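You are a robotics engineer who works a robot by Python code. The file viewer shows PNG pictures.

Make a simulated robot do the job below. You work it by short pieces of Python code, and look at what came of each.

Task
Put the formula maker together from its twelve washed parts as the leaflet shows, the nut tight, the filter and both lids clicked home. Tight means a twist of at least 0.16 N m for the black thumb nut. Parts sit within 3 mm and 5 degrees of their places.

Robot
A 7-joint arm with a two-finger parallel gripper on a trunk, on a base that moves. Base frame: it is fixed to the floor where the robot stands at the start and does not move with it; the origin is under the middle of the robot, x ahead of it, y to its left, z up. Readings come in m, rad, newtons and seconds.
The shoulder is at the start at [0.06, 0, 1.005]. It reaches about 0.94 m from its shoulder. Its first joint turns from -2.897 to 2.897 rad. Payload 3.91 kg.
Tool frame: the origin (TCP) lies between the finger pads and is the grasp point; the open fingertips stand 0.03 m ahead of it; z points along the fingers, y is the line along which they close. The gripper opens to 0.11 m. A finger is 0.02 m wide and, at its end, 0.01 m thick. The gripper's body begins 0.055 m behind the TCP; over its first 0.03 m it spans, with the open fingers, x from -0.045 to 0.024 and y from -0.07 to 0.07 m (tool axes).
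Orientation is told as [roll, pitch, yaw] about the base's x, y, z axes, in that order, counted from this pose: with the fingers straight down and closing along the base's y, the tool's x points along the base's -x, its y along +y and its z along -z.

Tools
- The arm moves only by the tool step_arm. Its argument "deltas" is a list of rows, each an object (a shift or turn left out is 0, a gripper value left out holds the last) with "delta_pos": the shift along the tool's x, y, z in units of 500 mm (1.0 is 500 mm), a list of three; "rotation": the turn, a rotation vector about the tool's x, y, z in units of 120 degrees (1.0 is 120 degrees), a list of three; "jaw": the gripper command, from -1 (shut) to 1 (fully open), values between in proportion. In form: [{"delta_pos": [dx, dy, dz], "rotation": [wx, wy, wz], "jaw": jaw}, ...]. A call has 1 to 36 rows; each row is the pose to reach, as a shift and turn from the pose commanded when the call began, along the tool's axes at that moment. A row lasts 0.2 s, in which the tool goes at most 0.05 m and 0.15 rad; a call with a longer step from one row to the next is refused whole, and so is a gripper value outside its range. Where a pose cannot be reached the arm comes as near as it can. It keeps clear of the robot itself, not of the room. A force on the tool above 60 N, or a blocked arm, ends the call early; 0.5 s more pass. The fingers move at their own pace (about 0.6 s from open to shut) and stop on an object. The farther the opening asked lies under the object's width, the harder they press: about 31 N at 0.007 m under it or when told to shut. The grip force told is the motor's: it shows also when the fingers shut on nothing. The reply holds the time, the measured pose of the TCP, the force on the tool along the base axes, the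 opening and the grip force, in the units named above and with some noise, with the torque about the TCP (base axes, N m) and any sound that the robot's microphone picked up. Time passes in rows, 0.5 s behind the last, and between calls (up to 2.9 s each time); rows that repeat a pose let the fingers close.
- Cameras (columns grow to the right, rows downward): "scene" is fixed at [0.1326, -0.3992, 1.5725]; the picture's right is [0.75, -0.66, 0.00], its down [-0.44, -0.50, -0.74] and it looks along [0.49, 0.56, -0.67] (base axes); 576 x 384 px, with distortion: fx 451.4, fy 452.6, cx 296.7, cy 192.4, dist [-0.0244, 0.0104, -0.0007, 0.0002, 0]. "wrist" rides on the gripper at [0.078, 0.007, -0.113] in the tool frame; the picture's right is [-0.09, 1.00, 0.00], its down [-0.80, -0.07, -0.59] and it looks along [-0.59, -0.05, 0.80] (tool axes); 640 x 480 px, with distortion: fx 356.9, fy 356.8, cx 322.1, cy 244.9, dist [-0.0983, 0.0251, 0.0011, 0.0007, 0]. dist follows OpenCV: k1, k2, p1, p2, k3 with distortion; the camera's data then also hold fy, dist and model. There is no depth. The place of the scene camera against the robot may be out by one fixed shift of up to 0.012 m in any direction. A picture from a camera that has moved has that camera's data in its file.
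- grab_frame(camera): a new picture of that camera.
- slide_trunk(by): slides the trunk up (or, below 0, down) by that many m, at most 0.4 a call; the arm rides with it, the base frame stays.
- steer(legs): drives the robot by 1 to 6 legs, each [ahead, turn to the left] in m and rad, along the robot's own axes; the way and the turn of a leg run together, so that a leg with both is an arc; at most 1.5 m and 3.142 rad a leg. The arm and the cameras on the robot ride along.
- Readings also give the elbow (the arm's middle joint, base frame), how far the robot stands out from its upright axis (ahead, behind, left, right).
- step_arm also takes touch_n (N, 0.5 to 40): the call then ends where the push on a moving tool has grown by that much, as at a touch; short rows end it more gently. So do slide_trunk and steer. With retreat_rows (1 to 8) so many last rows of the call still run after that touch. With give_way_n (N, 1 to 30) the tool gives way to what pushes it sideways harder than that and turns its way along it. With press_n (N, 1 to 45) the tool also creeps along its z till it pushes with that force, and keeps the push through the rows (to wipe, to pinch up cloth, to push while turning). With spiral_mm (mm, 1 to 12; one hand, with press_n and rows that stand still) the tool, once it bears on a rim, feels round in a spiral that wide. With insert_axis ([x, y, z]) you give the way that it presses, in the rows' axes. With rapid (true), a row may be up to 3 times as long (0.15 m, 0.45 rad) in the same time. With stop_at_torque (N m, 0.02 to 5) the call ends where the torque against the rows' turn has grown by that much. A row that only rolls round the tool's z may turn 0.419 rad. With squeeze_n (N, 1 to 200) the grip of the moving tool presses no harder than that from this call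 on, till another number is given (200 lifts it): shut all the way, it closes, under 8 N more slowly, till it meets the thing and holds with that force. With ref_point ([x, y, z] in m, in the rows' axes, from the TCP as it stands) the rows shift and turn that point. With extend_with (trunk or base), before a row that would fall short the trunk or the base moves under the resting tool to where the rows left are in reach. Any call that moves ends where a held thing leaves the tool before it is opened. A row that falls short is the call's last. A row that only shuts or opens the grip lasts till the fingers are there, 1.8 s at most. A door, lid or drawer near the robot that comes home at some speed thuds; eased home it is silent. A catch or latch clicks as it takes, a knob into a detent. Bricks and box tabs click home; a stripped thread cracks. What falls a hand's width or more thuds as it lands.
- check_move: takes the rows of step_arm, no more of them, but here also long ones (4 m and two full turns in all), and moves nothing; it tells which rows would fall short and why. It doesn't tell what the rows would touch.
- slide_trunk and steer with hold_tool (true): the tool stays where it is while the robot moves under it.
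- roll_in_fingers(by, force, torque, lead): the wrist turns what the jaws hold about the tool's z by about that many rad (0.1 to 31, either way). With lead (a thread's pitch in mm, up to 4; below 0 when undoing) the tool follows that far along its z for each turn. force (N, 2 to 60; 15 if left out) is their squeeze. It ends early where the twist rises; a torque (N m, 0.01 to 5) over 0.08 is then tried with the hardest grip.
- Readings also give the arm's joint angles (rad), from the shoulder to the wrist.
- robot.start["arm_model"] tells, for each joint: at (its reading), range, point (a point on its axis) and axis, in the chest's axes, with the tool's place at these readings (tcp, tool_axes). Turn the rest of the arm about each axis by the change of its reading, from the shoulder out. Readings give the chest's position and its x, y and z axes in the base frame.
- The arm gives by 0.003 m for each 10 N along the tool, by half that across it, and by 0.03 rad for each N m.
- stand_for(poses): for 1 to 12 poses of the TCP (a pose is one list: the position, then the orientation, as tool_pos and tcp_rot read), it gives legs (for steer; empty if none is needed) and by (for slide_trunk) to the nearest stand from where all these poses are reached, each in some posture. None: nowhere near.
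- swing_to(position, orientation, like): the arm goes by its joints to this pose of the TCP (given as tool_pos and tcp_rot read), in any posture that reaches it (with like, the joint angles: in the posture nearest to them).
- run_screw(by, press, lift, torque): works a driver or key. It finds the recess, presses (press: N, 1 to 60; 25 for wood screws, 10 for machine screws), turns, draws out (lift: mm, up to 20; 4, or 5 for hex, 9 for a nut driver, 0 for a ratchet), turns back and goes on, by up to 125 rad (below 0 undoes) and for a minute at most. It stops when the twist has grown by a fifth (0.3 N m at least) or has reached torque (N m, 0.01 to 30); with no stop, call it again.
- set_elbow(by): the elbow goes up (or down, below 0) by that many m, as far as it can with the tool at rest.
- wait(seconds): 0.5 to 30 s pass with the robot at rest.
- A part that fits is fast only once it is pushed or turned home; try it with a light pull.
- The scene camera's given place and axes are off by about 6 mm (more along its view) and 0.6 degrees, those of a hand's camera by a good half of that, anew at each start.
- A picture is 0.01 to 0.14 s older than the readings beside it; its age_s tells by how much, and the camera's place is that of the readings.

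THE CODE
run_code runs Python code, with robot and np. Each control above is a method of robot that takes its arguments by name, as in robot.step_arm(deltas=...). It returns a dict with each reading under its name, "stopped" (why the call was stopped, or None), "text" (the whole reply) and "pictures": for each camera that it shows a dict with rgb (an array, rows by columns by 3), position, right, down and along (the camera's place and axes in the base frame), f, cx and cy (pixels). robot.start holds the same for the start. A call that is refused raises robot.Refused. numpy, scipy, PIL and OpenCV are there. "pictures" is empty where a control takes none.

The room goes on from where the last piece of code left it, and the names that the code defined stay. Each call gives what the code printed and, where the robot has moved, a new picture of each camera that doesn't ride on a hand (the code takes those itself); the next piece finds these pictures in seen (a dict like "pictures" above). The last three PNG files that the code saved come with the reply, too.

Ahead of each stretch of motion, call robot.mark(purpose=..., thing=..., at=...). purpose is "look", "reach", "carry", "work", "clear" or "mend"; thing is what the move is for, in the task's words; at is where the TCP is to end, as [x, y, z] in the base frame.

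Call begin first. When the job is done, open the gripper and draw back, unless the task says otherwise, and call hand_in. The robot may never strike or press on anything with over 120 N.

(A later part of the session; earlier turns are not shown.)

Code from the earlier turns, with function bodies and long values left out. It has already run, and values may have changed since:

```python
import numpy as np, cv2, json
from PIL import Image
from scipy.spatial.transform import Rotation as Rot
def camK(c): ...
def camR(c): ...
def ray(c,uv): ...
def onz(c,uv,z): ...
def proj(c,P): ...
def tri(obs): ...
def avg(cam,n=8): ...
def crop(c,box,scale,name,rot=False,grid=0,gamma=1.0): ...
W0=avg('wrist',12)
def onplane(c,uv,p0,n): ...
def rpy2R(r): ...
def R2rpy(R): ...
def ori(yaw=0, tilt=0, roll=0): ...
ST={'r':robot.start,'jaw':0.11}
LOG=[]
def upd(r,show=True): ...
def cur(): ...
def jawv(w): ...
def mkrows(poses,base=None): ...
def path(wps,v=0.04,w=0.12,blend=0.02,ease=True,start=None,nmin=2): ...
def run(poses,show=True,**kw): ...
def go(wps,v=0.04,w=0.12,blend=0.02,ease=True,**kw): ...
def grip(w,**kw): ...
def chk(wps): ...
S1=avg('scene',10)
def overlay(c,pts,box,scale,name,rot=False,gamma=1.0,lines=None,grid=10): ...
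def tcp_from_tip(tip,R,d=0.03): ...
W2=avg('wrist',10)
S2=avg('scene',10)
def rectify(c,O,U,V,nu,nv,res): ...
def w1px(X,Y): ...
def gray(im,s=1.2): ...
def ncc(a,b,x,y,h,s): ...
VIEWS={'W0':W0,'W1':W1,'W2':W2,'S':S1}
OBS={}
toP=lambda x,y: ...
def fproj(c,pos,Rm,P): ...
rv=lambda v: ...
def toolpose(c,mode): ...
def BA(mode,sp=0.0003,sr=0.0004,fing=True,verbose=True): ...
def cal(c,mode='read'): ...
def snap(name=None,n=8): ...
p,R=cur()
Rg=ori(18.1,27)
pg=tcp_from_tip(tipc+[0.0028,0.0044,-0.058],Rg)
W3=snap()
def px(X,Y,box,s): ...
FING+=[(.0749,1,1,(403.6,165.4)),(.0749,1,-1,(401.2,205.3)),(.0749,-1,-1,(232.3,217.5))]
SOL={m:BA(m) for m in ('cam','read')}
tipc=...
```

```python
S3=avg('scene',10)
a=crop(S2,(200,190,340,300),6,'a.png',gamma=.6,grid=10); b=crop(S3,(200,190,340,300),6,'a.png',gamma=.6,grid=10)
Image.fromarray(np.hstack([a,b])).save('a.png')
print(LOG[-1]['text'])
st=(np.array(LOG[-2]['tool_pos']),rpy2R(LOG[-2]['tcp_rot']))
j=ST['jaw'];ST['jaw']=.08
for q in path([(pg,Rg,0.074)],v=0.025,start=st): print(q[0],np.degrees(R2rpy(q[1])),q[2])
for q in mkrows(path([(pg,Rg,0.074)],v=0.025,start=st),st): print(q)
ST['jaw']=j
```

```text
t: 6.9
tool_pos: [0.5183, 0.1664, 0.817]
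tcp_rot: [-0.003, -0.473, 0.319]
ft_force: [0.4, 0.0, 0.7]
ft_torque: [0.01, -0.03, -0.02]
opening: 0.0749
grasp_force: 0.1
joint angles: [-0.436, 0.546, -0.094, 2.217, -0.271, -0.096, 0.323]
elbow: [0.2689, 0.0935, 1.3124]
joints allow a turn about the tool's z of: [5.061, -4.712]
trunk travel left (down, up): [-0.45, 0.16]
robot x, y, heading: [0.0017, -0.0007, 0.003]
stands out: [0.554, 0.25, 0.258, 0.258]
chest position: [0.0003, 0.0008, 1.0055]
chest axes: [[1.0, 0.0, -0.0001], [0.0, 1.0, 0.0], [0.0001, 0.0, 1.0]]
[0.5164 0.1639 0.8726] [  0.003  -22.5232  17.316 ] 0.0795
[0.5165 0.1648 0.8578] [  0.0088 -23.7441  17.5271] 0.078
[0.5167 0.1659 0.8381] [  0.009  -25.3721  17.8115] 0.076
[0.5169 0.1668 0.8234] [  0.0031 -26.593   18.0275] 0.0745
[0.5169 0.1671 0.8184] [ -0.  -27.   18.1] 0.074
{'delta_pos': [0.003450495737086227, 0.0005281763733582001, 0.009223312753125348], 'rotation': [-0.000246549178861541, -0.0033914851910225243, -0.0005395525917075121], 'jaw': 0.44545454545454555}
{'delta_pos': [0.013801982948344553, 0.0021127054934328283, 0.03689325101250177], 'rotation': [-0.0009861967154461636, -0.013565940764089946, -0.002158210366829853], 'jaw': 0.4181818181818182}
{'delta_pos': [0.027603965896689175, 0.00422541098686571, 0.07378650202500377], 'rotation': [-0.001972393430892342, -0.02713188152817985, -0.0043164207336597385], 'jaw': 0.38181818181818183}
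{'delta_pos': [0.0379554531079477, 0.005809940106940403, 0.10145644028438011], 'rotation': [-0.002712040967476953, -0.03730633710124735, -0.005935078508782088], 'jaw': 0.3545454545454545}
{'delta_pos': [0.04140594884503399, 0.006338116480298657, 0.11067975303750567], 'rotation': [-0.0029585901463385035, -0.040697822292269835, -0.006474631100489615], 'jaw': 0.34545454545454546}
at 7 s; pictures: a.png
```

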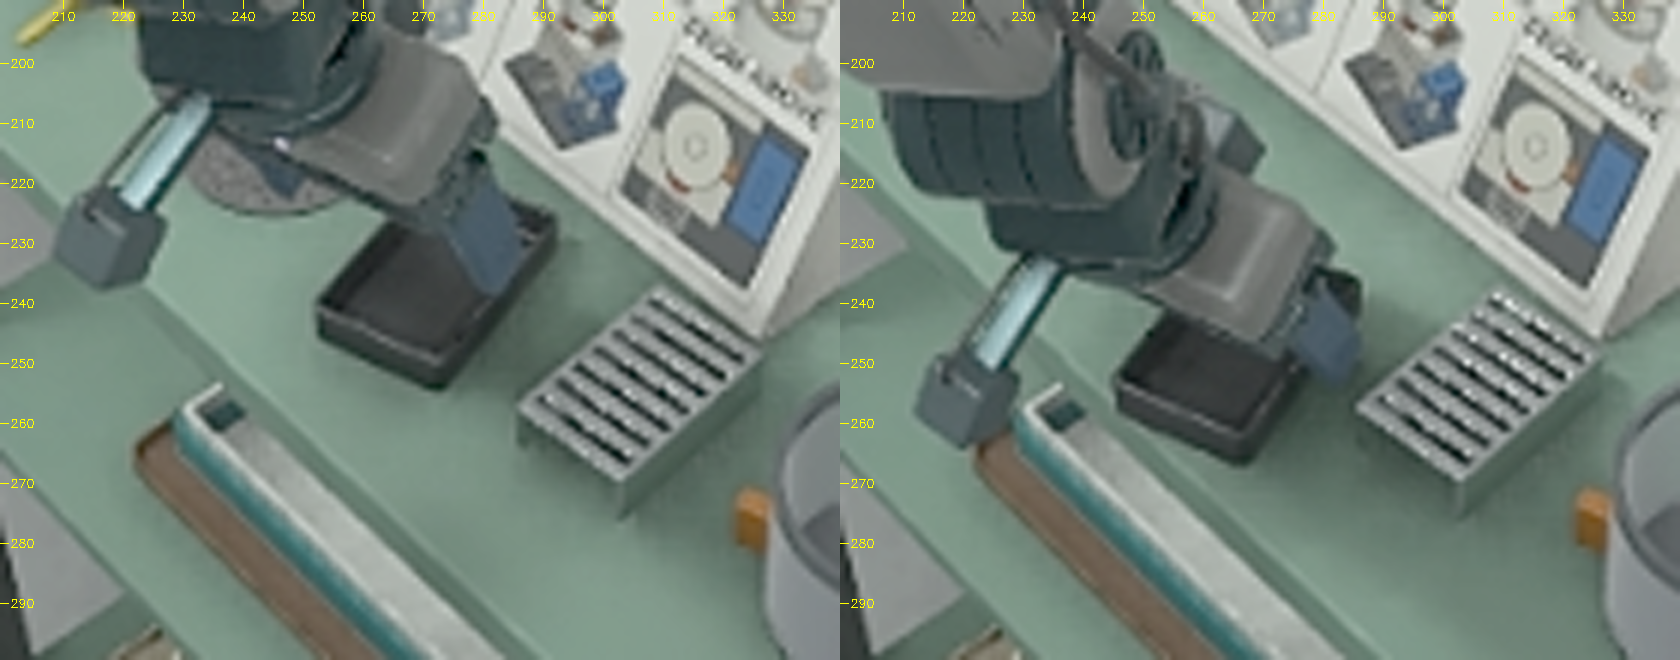

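```python
_path=path
def path(wps,v=0.04,w=0.12,blend=0.02,ease=True,start=None,nmin=2):
    # the jaw is ordered in one step, where its leg begins
    out=_path(wps,v,w,blend,ease,start,nmin)
    if out[0][2] is None: return out
    J=[ST['jaw']]
    for x in wps: J.append(x[2] if len(x)>2 and x[2] is not None else J[-1])
    idx=_path([(x[0],x[1] if len(x)>1 else None,ST['jaw']+i+1)+tuple(x[3:]) for i,x in enumerate(wps)],v,w,blend,ease,start,nmin)
    return [(q[0],q[1],J[min(len(wps),max(1,int(np.ceil(k[2]-ST['jaw']-1e-6))))]) for q,k in zip(out,idx)]
Rz=lambda d:Rot.from_euler('z',d,degrees=True).as_matrix()
p,R=cur(); tipc=p+R[:,2]*.03
Rg=ori(20.2,27); pg=tcp_from_tip(tipc+Rz(18.3)@[-0.0355,-0.0067,0.001],Rg)
robot.mark(purpose='mend',thing='drip pan (it slid; take it by its front end)',at=list(pg))
r=go([(pg,Rg,0.084)],v=0.008)
W4=snap()
crop(W4,(100,60,540,330),4,'a.png',gamma=.6,grid=20)
```

```text
t 8.6 pos [0.4878, 0.1475, 0.8176] rpy [ -0.2 -27.2  20.2] F [-0.1, -0.1, 0.3] T [0.01, 0.01, 0.01] open 0.0836 grip 0.0 stop: None
    joint angles: [-0.412, 0.497, -0.094, 2.328, -0.298, -0.164, 0.293]
    joints allow a turn about the tool's z of: [5.061, -5.061]
cam-read offset mm [-0.2844  0.5412  0.053 ]
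at 9 s; pictures: scene, a.png
```

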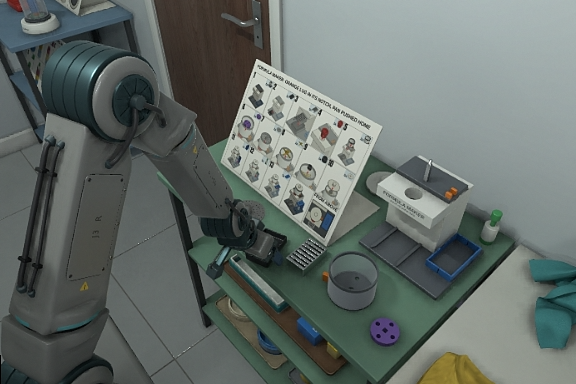

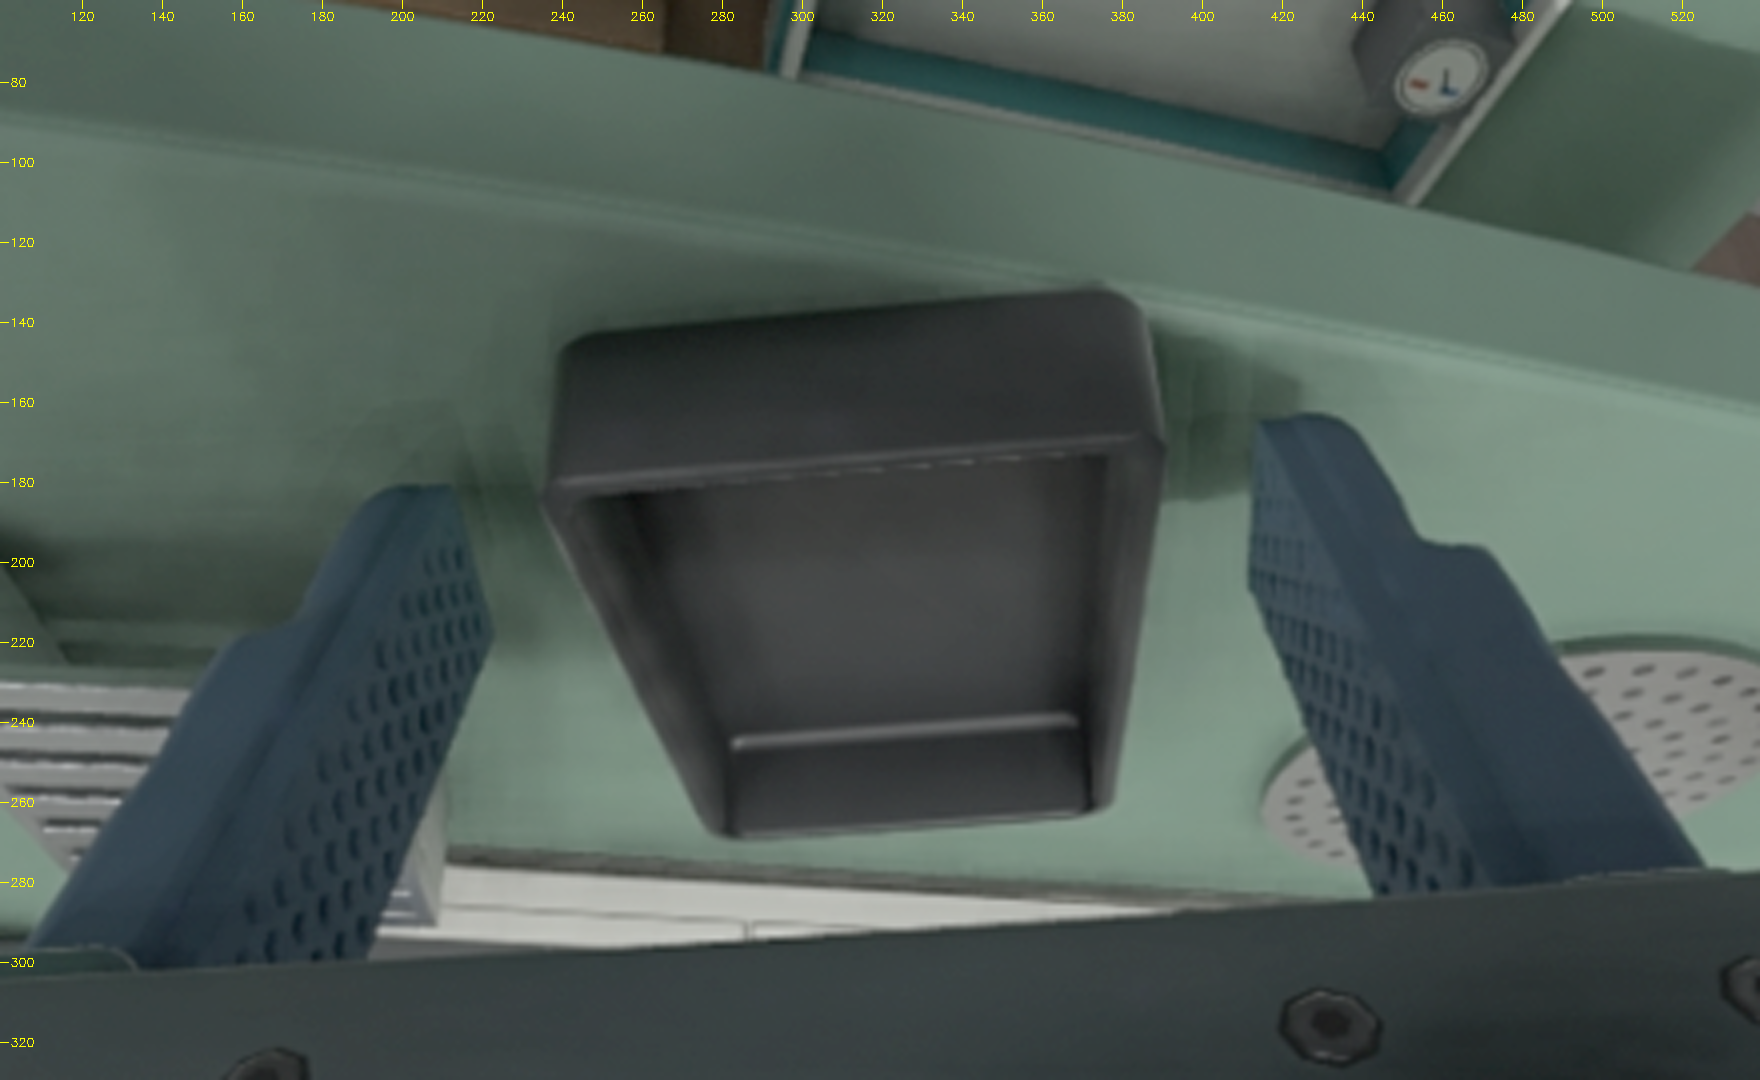

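```python
robot.mark(purpose='reach',thing='drip pan',at=list(cur()[0]))
r=grip(0.0,squeeze_n=20)
W5=snap()
for m in ('cam','read'):
    print(tri([(cal(W0,m),(249.2,191)),(cal(S1,m),(353.3,271.5))]))
    c=cal(W5,m); tp,tR=toolpose(W5,m); tipc=tp+tR[:,2]*(.03+SOL[m][0][14]); print(tipc)
crop(W5,(180,100,460,300),6,'a.png',gamma=.5,grid=10)
```

```text
t 9.9 pos [0.4881, 0.1477, 0.8174] rpy [  0.1 -26.9  20.1] F [0.2, 0.4, -0.1] T [0.01, 0.03, -0.04] open 0.059 grip 18.0 stop: None
    mean force: [-0.09, -0.05, 0.06]
    joint angles: [-0.398, 0.497, -0.08, 2.327, -0.305, -0.159, 0.297]
    joints allow a turn about the tool's z of: [5.061, -5.061]
cam-read offset mm [-1.5633  0.9439 -0.0088]
(array([ 0.5826, -0.0444,  0.8454]), [1.4, 1.4])
[0.4987 0.1532 0.7919]
(array([ 0.587 , -0.0438,  0.84  ]), [1.3, 1.3])
[0.5015 0.1527 0.7892]
at 10 s; pictures: scene, a.png
```

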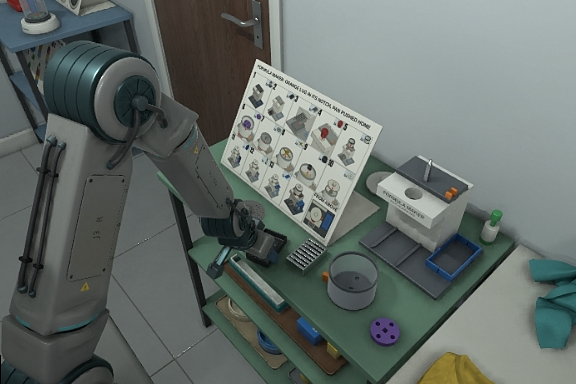

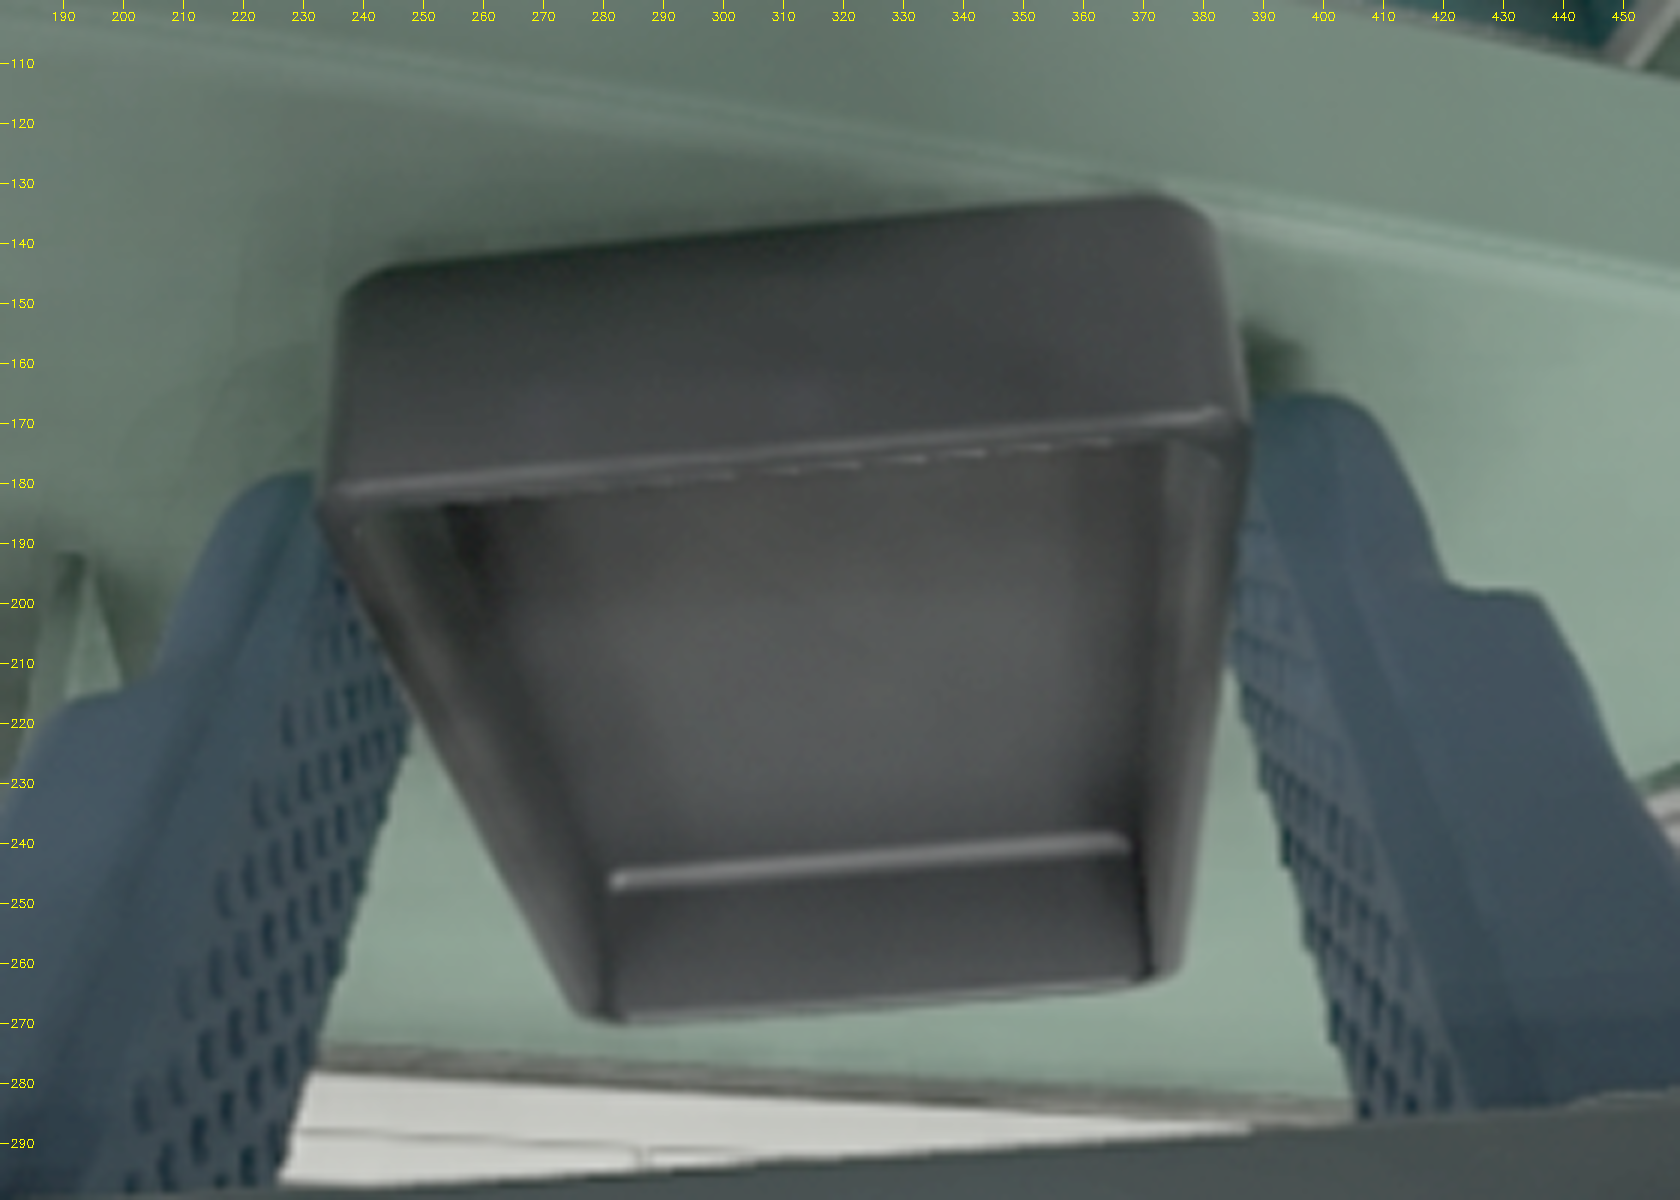

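```python
p,R=cur(); PAN_GRASP=(p,R)
robot.mark(purpose='carry',thing='drip pan',at=[0.69,-0.036,0.83])
r=go([(p+[0.005,0,0.075],R),((0.55,0.01,0.915),ori(6,27)),((0.665,-0.035,0.905),ori(0.9,27)),((0.68,-0.0355,0.852),ori(0.9,27),None,0.02)],v=0.035,blend=0.03)
W6=snap()
crop(W6,(0,0,640,330),3,'a.png',gamma=.6,grid=20)
```

```text
t 13.3 pos [0.6808, -0.0329, 0.8504] rpy [ -0.1 -27.1   1.1] F [-0.3, 0.3, 0.7] T [-0.04, -0.01, 0.03] open 0.059 grip 18.0 stop: None
    joint angles: [0.201, 0.695, 0.182, 1.742, -0.286, 0.251, 0.152]
    joints allow a turn about the tool's z of: [4.014, -3.84]
cam-read offset mm [-1.4691 -0.8914  1.2102]
at 13 s; pictures: scene, a.png
```

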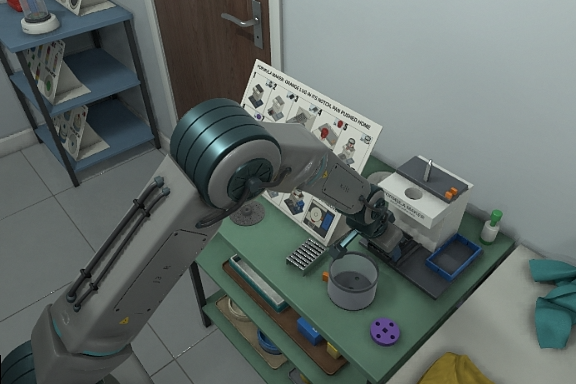

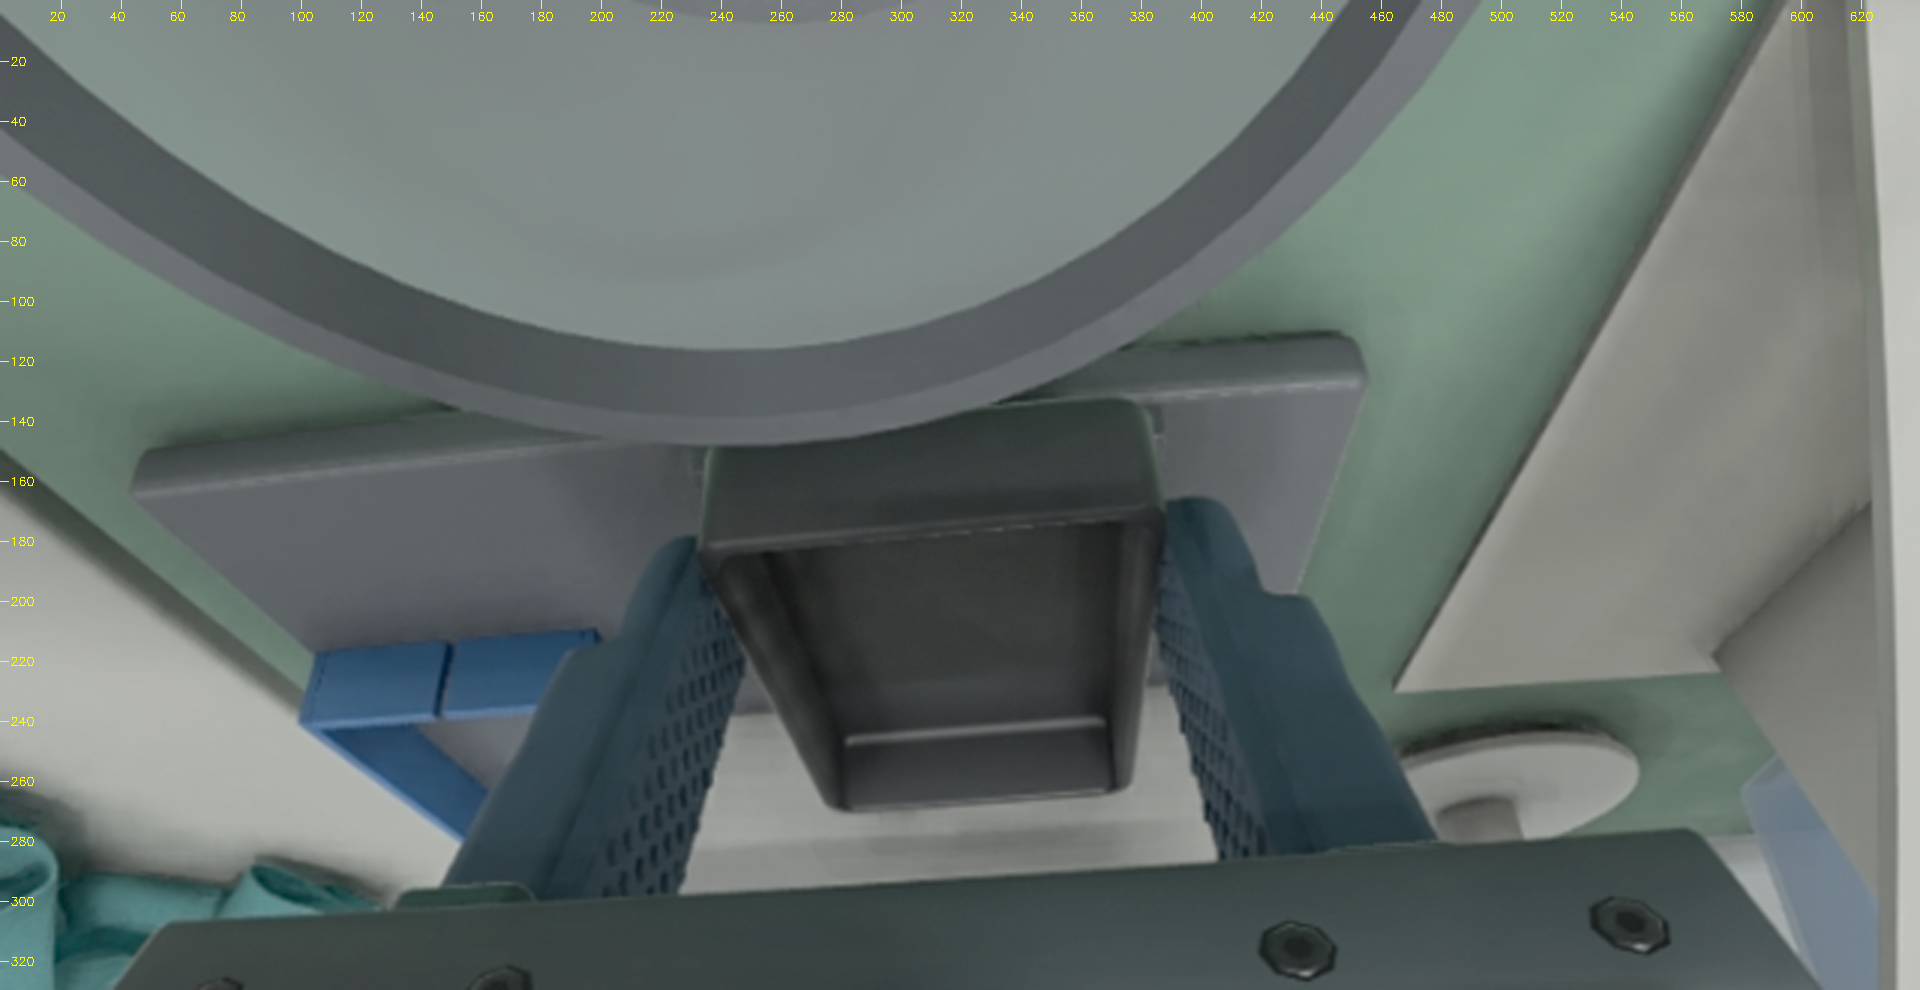

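```python
VIEWS['W6']=W6
OBS['plateFR']['W6']=(43.3,164.5); OBS['plateFL']['W6']=(454.8,127); OBS['blueFRt']['W6']=(99.5,240.3)
SOL={m:BA(m) for m in ('cam','read')}
def calv(v,m):
    d=dict(VIEWS[v]); pos,Rm=SOL[m][2][v]; d['position']=pos; d['right'],d['down'],d['along']=Rm.T; return d
for m in ('cam','read'):
    PT=SOL[m][1]; zp=(PT['plateFL'][2]+PT['plateFR'][2])/2; print(m,PT['plateFL'],PT['plateFR'])
    w1,w6,w0=calv('W1',m),calv('W6',m),calv('W0',m)
    print(' railL outer front bottom',onz(w6,(386.3,136),zp),onz(w1,(118,101),zp),' back',onz(w1,(146,152),zp))
    print(' railR inner',onz(w1,(64.5,109.5),zp),onz(w1,(97,153),zp), 'railR outer front bottom',onz(w6,(231.5,149),zp))
    print(' wall',onz(w6,(250,237),zp),onz(w6,(386,228),zp))
    zr=zp-0.012+0.018+0.8504-0.8174
    print(' pan sides',[onz(w6,uv,zr) for uv in [(232.3,186),(273.5,266),(387.8,172),(376.8,259),(325,266.5)]])
a=crop(W6,(215,130,255,180),12,'a.png',gamma=.6,grid=10);b=crop(W6,(365,120,405,170),12,'a.png',gamma=.6,grid=10)
Image.fromarray(np.hstack([a,b])).save('a.png')
```

```text
cam cost 35.5 n 289
 wrist [-4.5862  2.0912  3.2124 -4.039  -4.1124 -5.3739] sd [0.6238 0.3124 1.3643 1.7244 1.8171 1.2735]
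 scene [-5.3095  4.2276  2.9337 -1.2921  2.5002  4.8593] fing [-0.4591  1.0401 -1.313 ]
  W0 [-0.0388  0.5966 -0.0342  0.1029  0.0517  0.351 ]
  W1 [ 0.0556 -1.2109  0.8575 -0.1401 -0.0826 -0.0368]
  W2 [ 0.2189  0.5184 -0.276   0.108  -0.0339 -0.2377]
  W3 [-0.2108 -0.5271 -0.0458 -0.0337  0.0438  0.0235]
  W6 [-0.0163  0.0208 -0.0033  0.006   0.0016 -0.0025]
read cost 30.5 n 289
 wrist [-5.0662  1.6219  9.6132 -6.5875 -7.1882 -5.1891] sd [0.6469 0.2568 1.404  1.274  1.8042 1.1255]
 scene [-4.3216  0.0505 -1.6356  1.3103 -0.0265  5.8409] fing [-0.5838  0.4859  3.2177]
  W0 [ 0.0136 -0.0002 -0.0651  0.0283  0.0433  0.0919]
  W1 [ 0.0847  0.1304  0.0766  0.0408 -0.0387 -0.0672]
  W2 [ 0.0622  0.0443  0.2977  0.0445 -0.0863  0.0299]
  W3 [-0.0943 -0.0931 -0.6236 -0.0501  0.057  -0.0413]
  W6 [-0.0022 -0.0319 -0.0037 -0.0192 -0.0018  0.0091]
cam [0.6906 0.0345 0.794 ] [ 0.6951 -0.1758  0.794 ]
 railL outer front bottom [0.6945 0.0021 0.794 ] [0.6945 0.0007 0.794 ]  back [0.7868 0.0006 0.794 ]
 railR inner [ 0.7057 -0.0688  0.794 ] [ 0.7869 -0.0682  0.794 ] railR outer front bottom [ 0.6965 -0.074   0.794 ]
 wall [ 0.7896 -0.0862  0.794 ] [0.7878 0.012  0.794 ]
 pan sides [array([ 0.6745, -0.0642,  0.833 ]), array([ 0.7545, -0.0619,  0.833 ]), array([ 0.6718, -0.0045,  0.833 ]), array([ 0.7526, -0.0018,  0.833 ]), array([ 0.7595, -0.0319,  0.833 ])]
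read [0.6964 0.0357 0.7875] [ 0.7015 -0.1761  0.786 ]
 railL outer front bottom [0.7011 0.0034 0.7868] [0.7011 0.0013 0.7868]  back [0.7945 0.0011 0.7868]
 railR inner [ 0.7124 -0.0685  0.7868] [ 0.7945 -0.0681  0.7868] railR outer front bottom [ 0.7026 -0.0733  0.7868]
 wall [ 0.7971 -0.0858  0.7868] [0.7962 0.0134 0.7868]
 pan sides [array([ 0.6806, -0.0637,  0.8258]), array([ 0.7623, -0.0617,  0.8258]), array([ 0.6783, -0.0035,  0.8258]), array([ 0.761 , -0.0006,  0.8258]), array([ 0.7677, -0.0313,  0.8258])]
at 13 s; pictures: a.png
```

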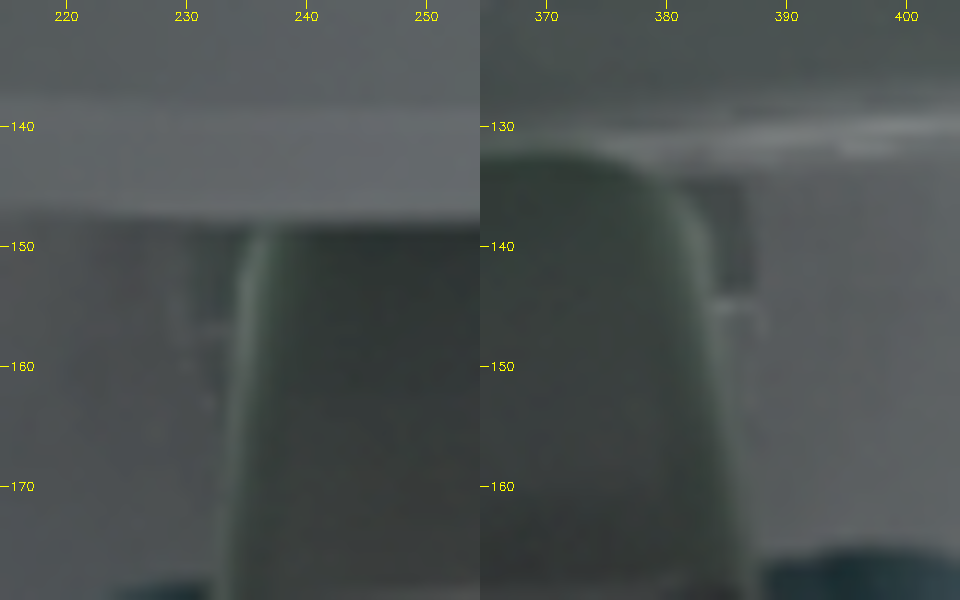

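```python
p,R=cur(); Rp=Rz(-0.6)@R
r=go([(p+[0.008,-0.0022,-0.010],Rp,None,0.008),(p+[0.009,-0.0022,-0.025],Rp,None,0.003)],v=0.008,blend=0.003,ease=False,touch_n=3)
W7=snap()
crop(W7,(140,80,500,310),5,'a.png',gamma=.6,grid=10)
```

```text
t 15.4 pos [0.6873, -0.037, 0.8324] rpy [ -0.2 -27.    0.7] F [-0.7, -0.1, 0.0] T [0.01, 0.03, 0.0] open 0.059 grip 17.1 stop: stopped in row 7: the force on the tool changed by as much as was asked; the commanded pose now lies on the row's line, as far along as the tool got
    joint angles: [0.183, 0.745, 0.159, 1.71, -0.288, 0.229, 0.162]
    joints allow a turn about the tool's z of: [4.014, -3.84]
    stopped in row 7: the force on the tool changed by as much as was asked; the commanded pose now lies on the row's line, as far along as the tool got
cam-read offset mm [ 0.9296 -0.1838  0.0291]
at 15 s; pictures: scene, a.png
```

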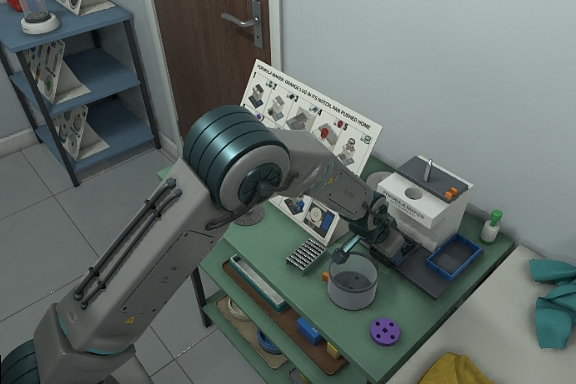

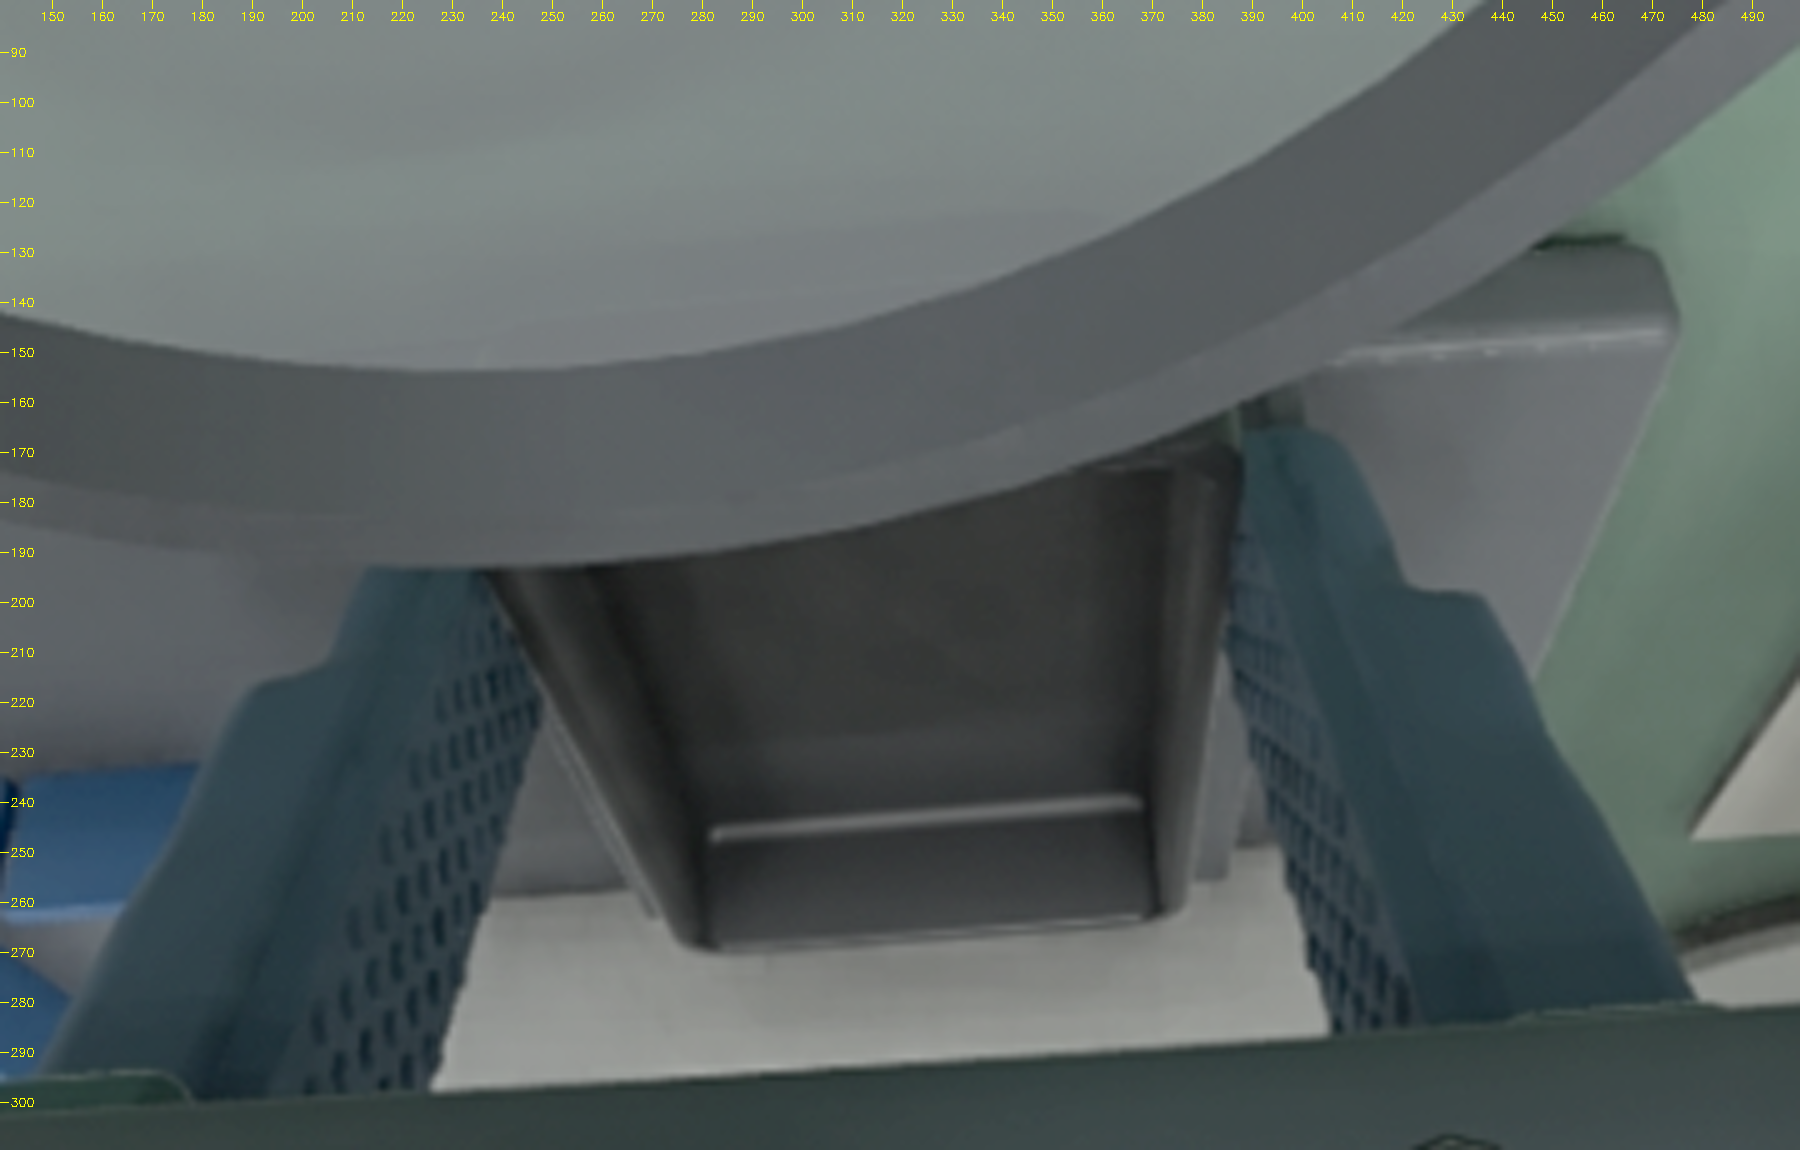

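```python
p,R=cur()
robot.mark(purpose='work',thing='drip pan (push home)',at=list(p+[0.021,0,0]))
d=Rz(1.1)@[1,0,0]
r=go([(p+d*0.012+[0,0,0.0007],R,None,0.005),(p+d*0.028+[0,0,0.0007],R,None,0.0025)],v=0.005,blend=0.002,ease=False,touch_n=4)
W8=snap()
crop(W8,(140,80,500,310),5,'a.png',gamma=.6,grid=10)
```

```text
t 16.4 pos [0.6913, -0.0372, 0.8312] rpy [ -0.3 -27.    0.8] F [-0.4, -1.7, 0.0] T [-0.03, 0.05, 0.0] open 0.059 grip 17.7 stop: stopped in row 3: the force on the tool changed by as much as was asked; the commanded pose now lies on the row's line, as far along as the tool got
    joint angles: [0.182, 0.752, 0.159, 1.696, -0.288, 0.237, 0.161]
    joints allow a turn about the tool's z of: [4.014, -3.84]
    stopped in row 3: the force on the tool changed by as much as was asked; the commanded pose now lies on the row's line, as far along as the tool got
cam-read offset mm [-0.0865  1.506   0.6191]
at 16 s; pictures: scene, a.png
```

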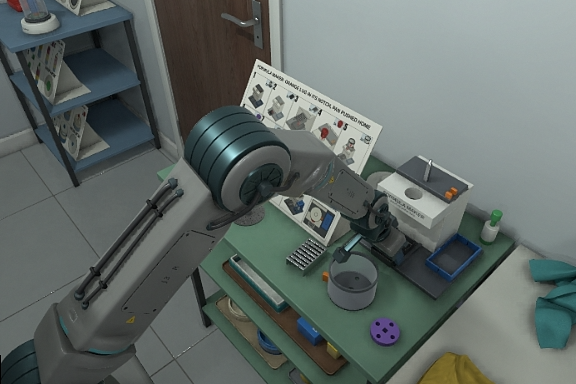

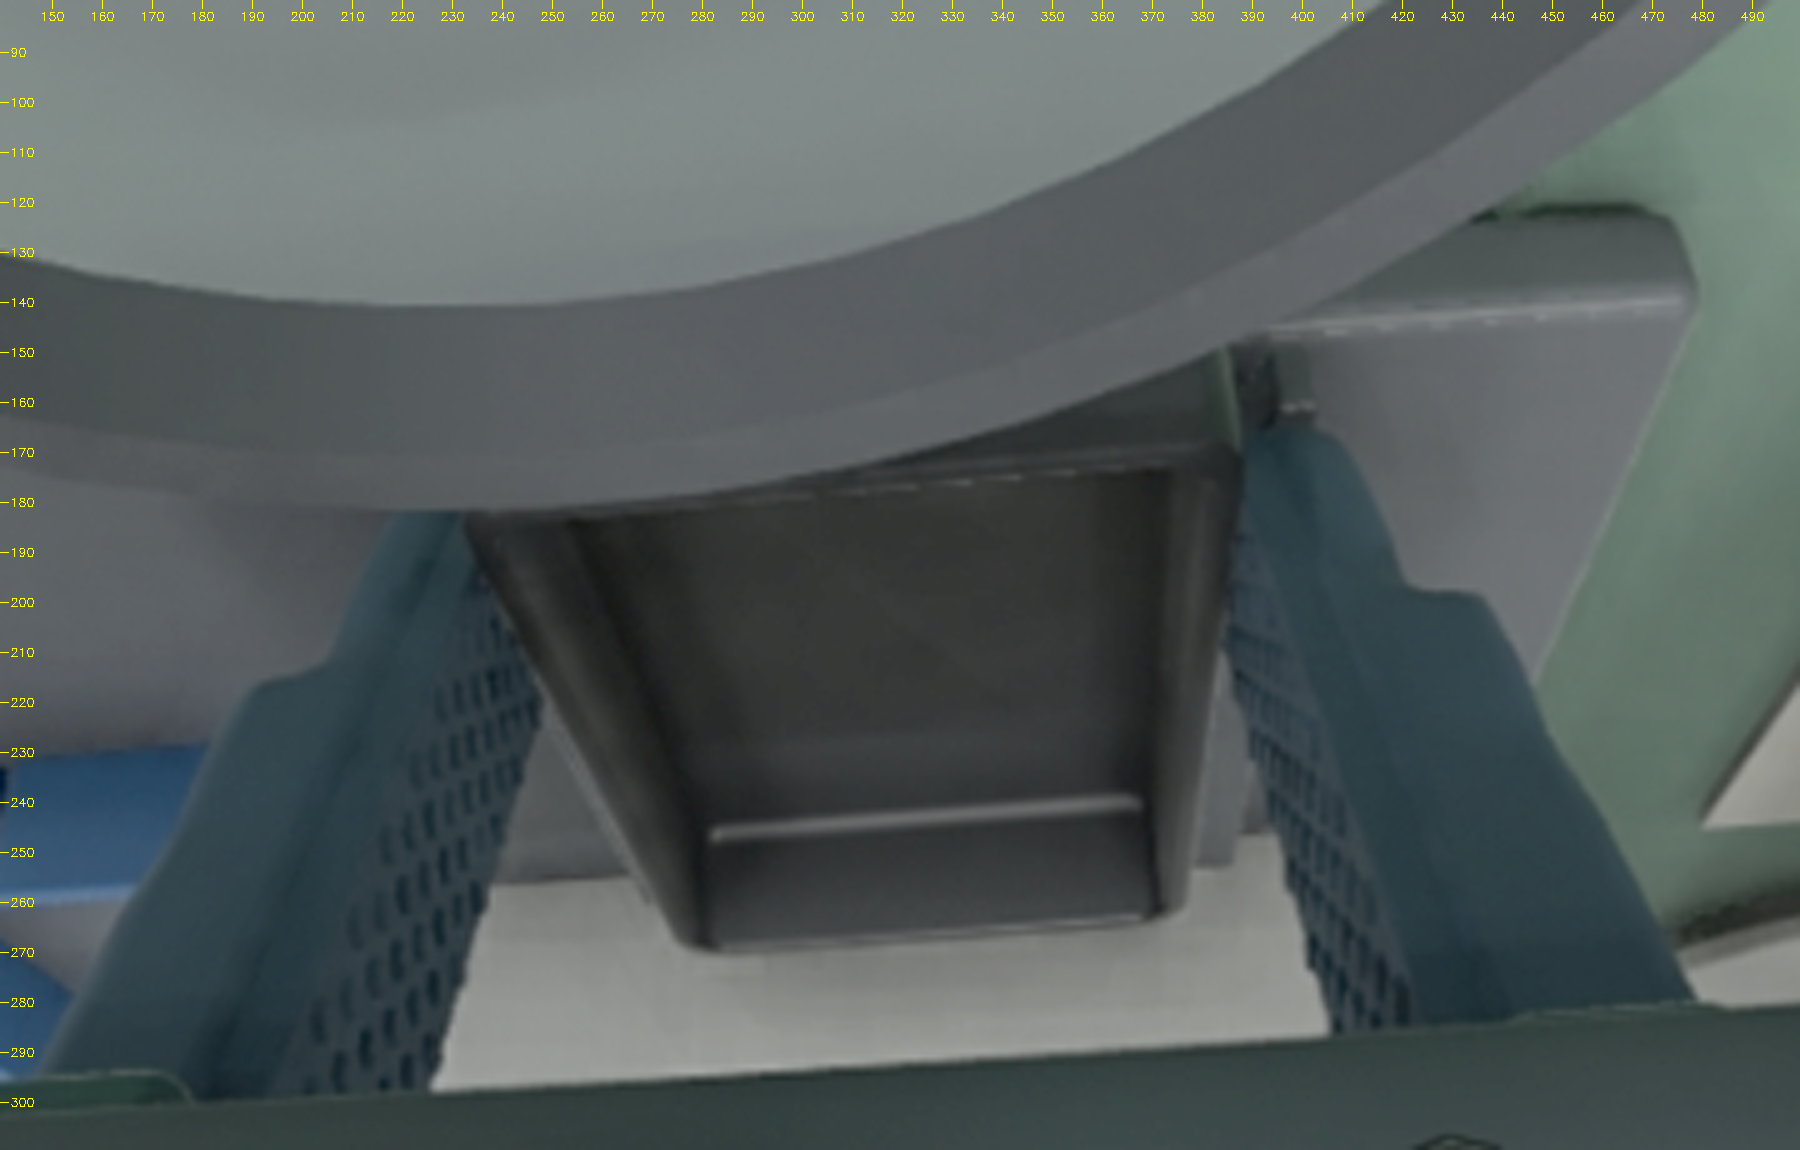

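```python
for m in ('cam','read'):
    PT=SOL[m][1]; zp=(PT['plateFL'][2]+PT['plateFR'][2])/2; c=cal(W8,m)
    zr=PT['grlegL'][2]+0.018+W8['tp'][2]-W5['tp'][2]
    print(m,zp,zr,'wall',onz(c,(250,255.7),zp),onz(c,(391,246.5),zp),'pan back',onz(c,(325,266.8),zr),'sides',onz(c,(273.5,266),zr),onz(c,(376.8,259),zr),'rail tops',onz(c,(269.3,260),zp+.006),onz(c,(379,253),zp+.006),onz(c,(386,252.6),zp+.006))
p,R=cur()
r=go([(p+d*0.002+[0,0,0.0015],R,None,0.003),(p+d*0.024+[0,0,0.0015],R,None,0.003)],v=0.003,blend=0.001,ease=False,touch_n=5)
W9=snap()
crop(W9,(140,80,500,310),5,'a.png',gamma=.6,grid=10)
```

```text
cam 0.7939978081209274 0.8138520391745071 wall [ 0.7906 -0.0859  0.794 ] [0.7894 0.0086 0.794 ] pan back [ 0.7701 -0.0348  0.8139] sides [ 0.7645 -0.0645  0.8139] [ 0.7631 -0.0048  0.8139] rail tops [ 0.7863 -0.0716  0.8   ] [ 0.7854 -0.0003  0.8   ] [0.7855 0.0042 0.8   ]
read 0.7867585395565526 0.8066801621099801 wall [ 0.7982 -0.088   0.7868] [0.7972 0.0082 0.7868] pan back [ 0.7779 -0.0363  0.8067] sides [ 0.772  -0.0665  0.8067] [ 0.7708 -0.0056  0.8067] rail tops [ 0.794  -0.0736  0.7928] [ 0.7934 -0.0009  0.7928] [0.7934 0.0037 0.7928]
t 18.5 pos [0.706, -0.0363, 0.8334] rpy [ -0.3 -27.    0.8] F [-1.3, -0.1, -0.1] T [-0.05, 0.03, -0.02] open 0.059 grip 18.1 stop: stopped in row 8: the force on the tool changed by as much as was asked; the commanded pose now lies on the row's line, as far along as the tool got
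    joint angles: [0.183, 0.778, 0.168, 1.639, -0.283, 0.272, 0.154]
    joints allow a turn about the tool's z of: [4.014, -3.84]
    stopped in row 8: the force on the tool changed by as much as was asked; the commanded pose now lies on the row's line, as far along as the tool got
cam-read offset mm [-1.4828  0.7004  0.7398]
at 19 s; pictures: scene, a.png
```

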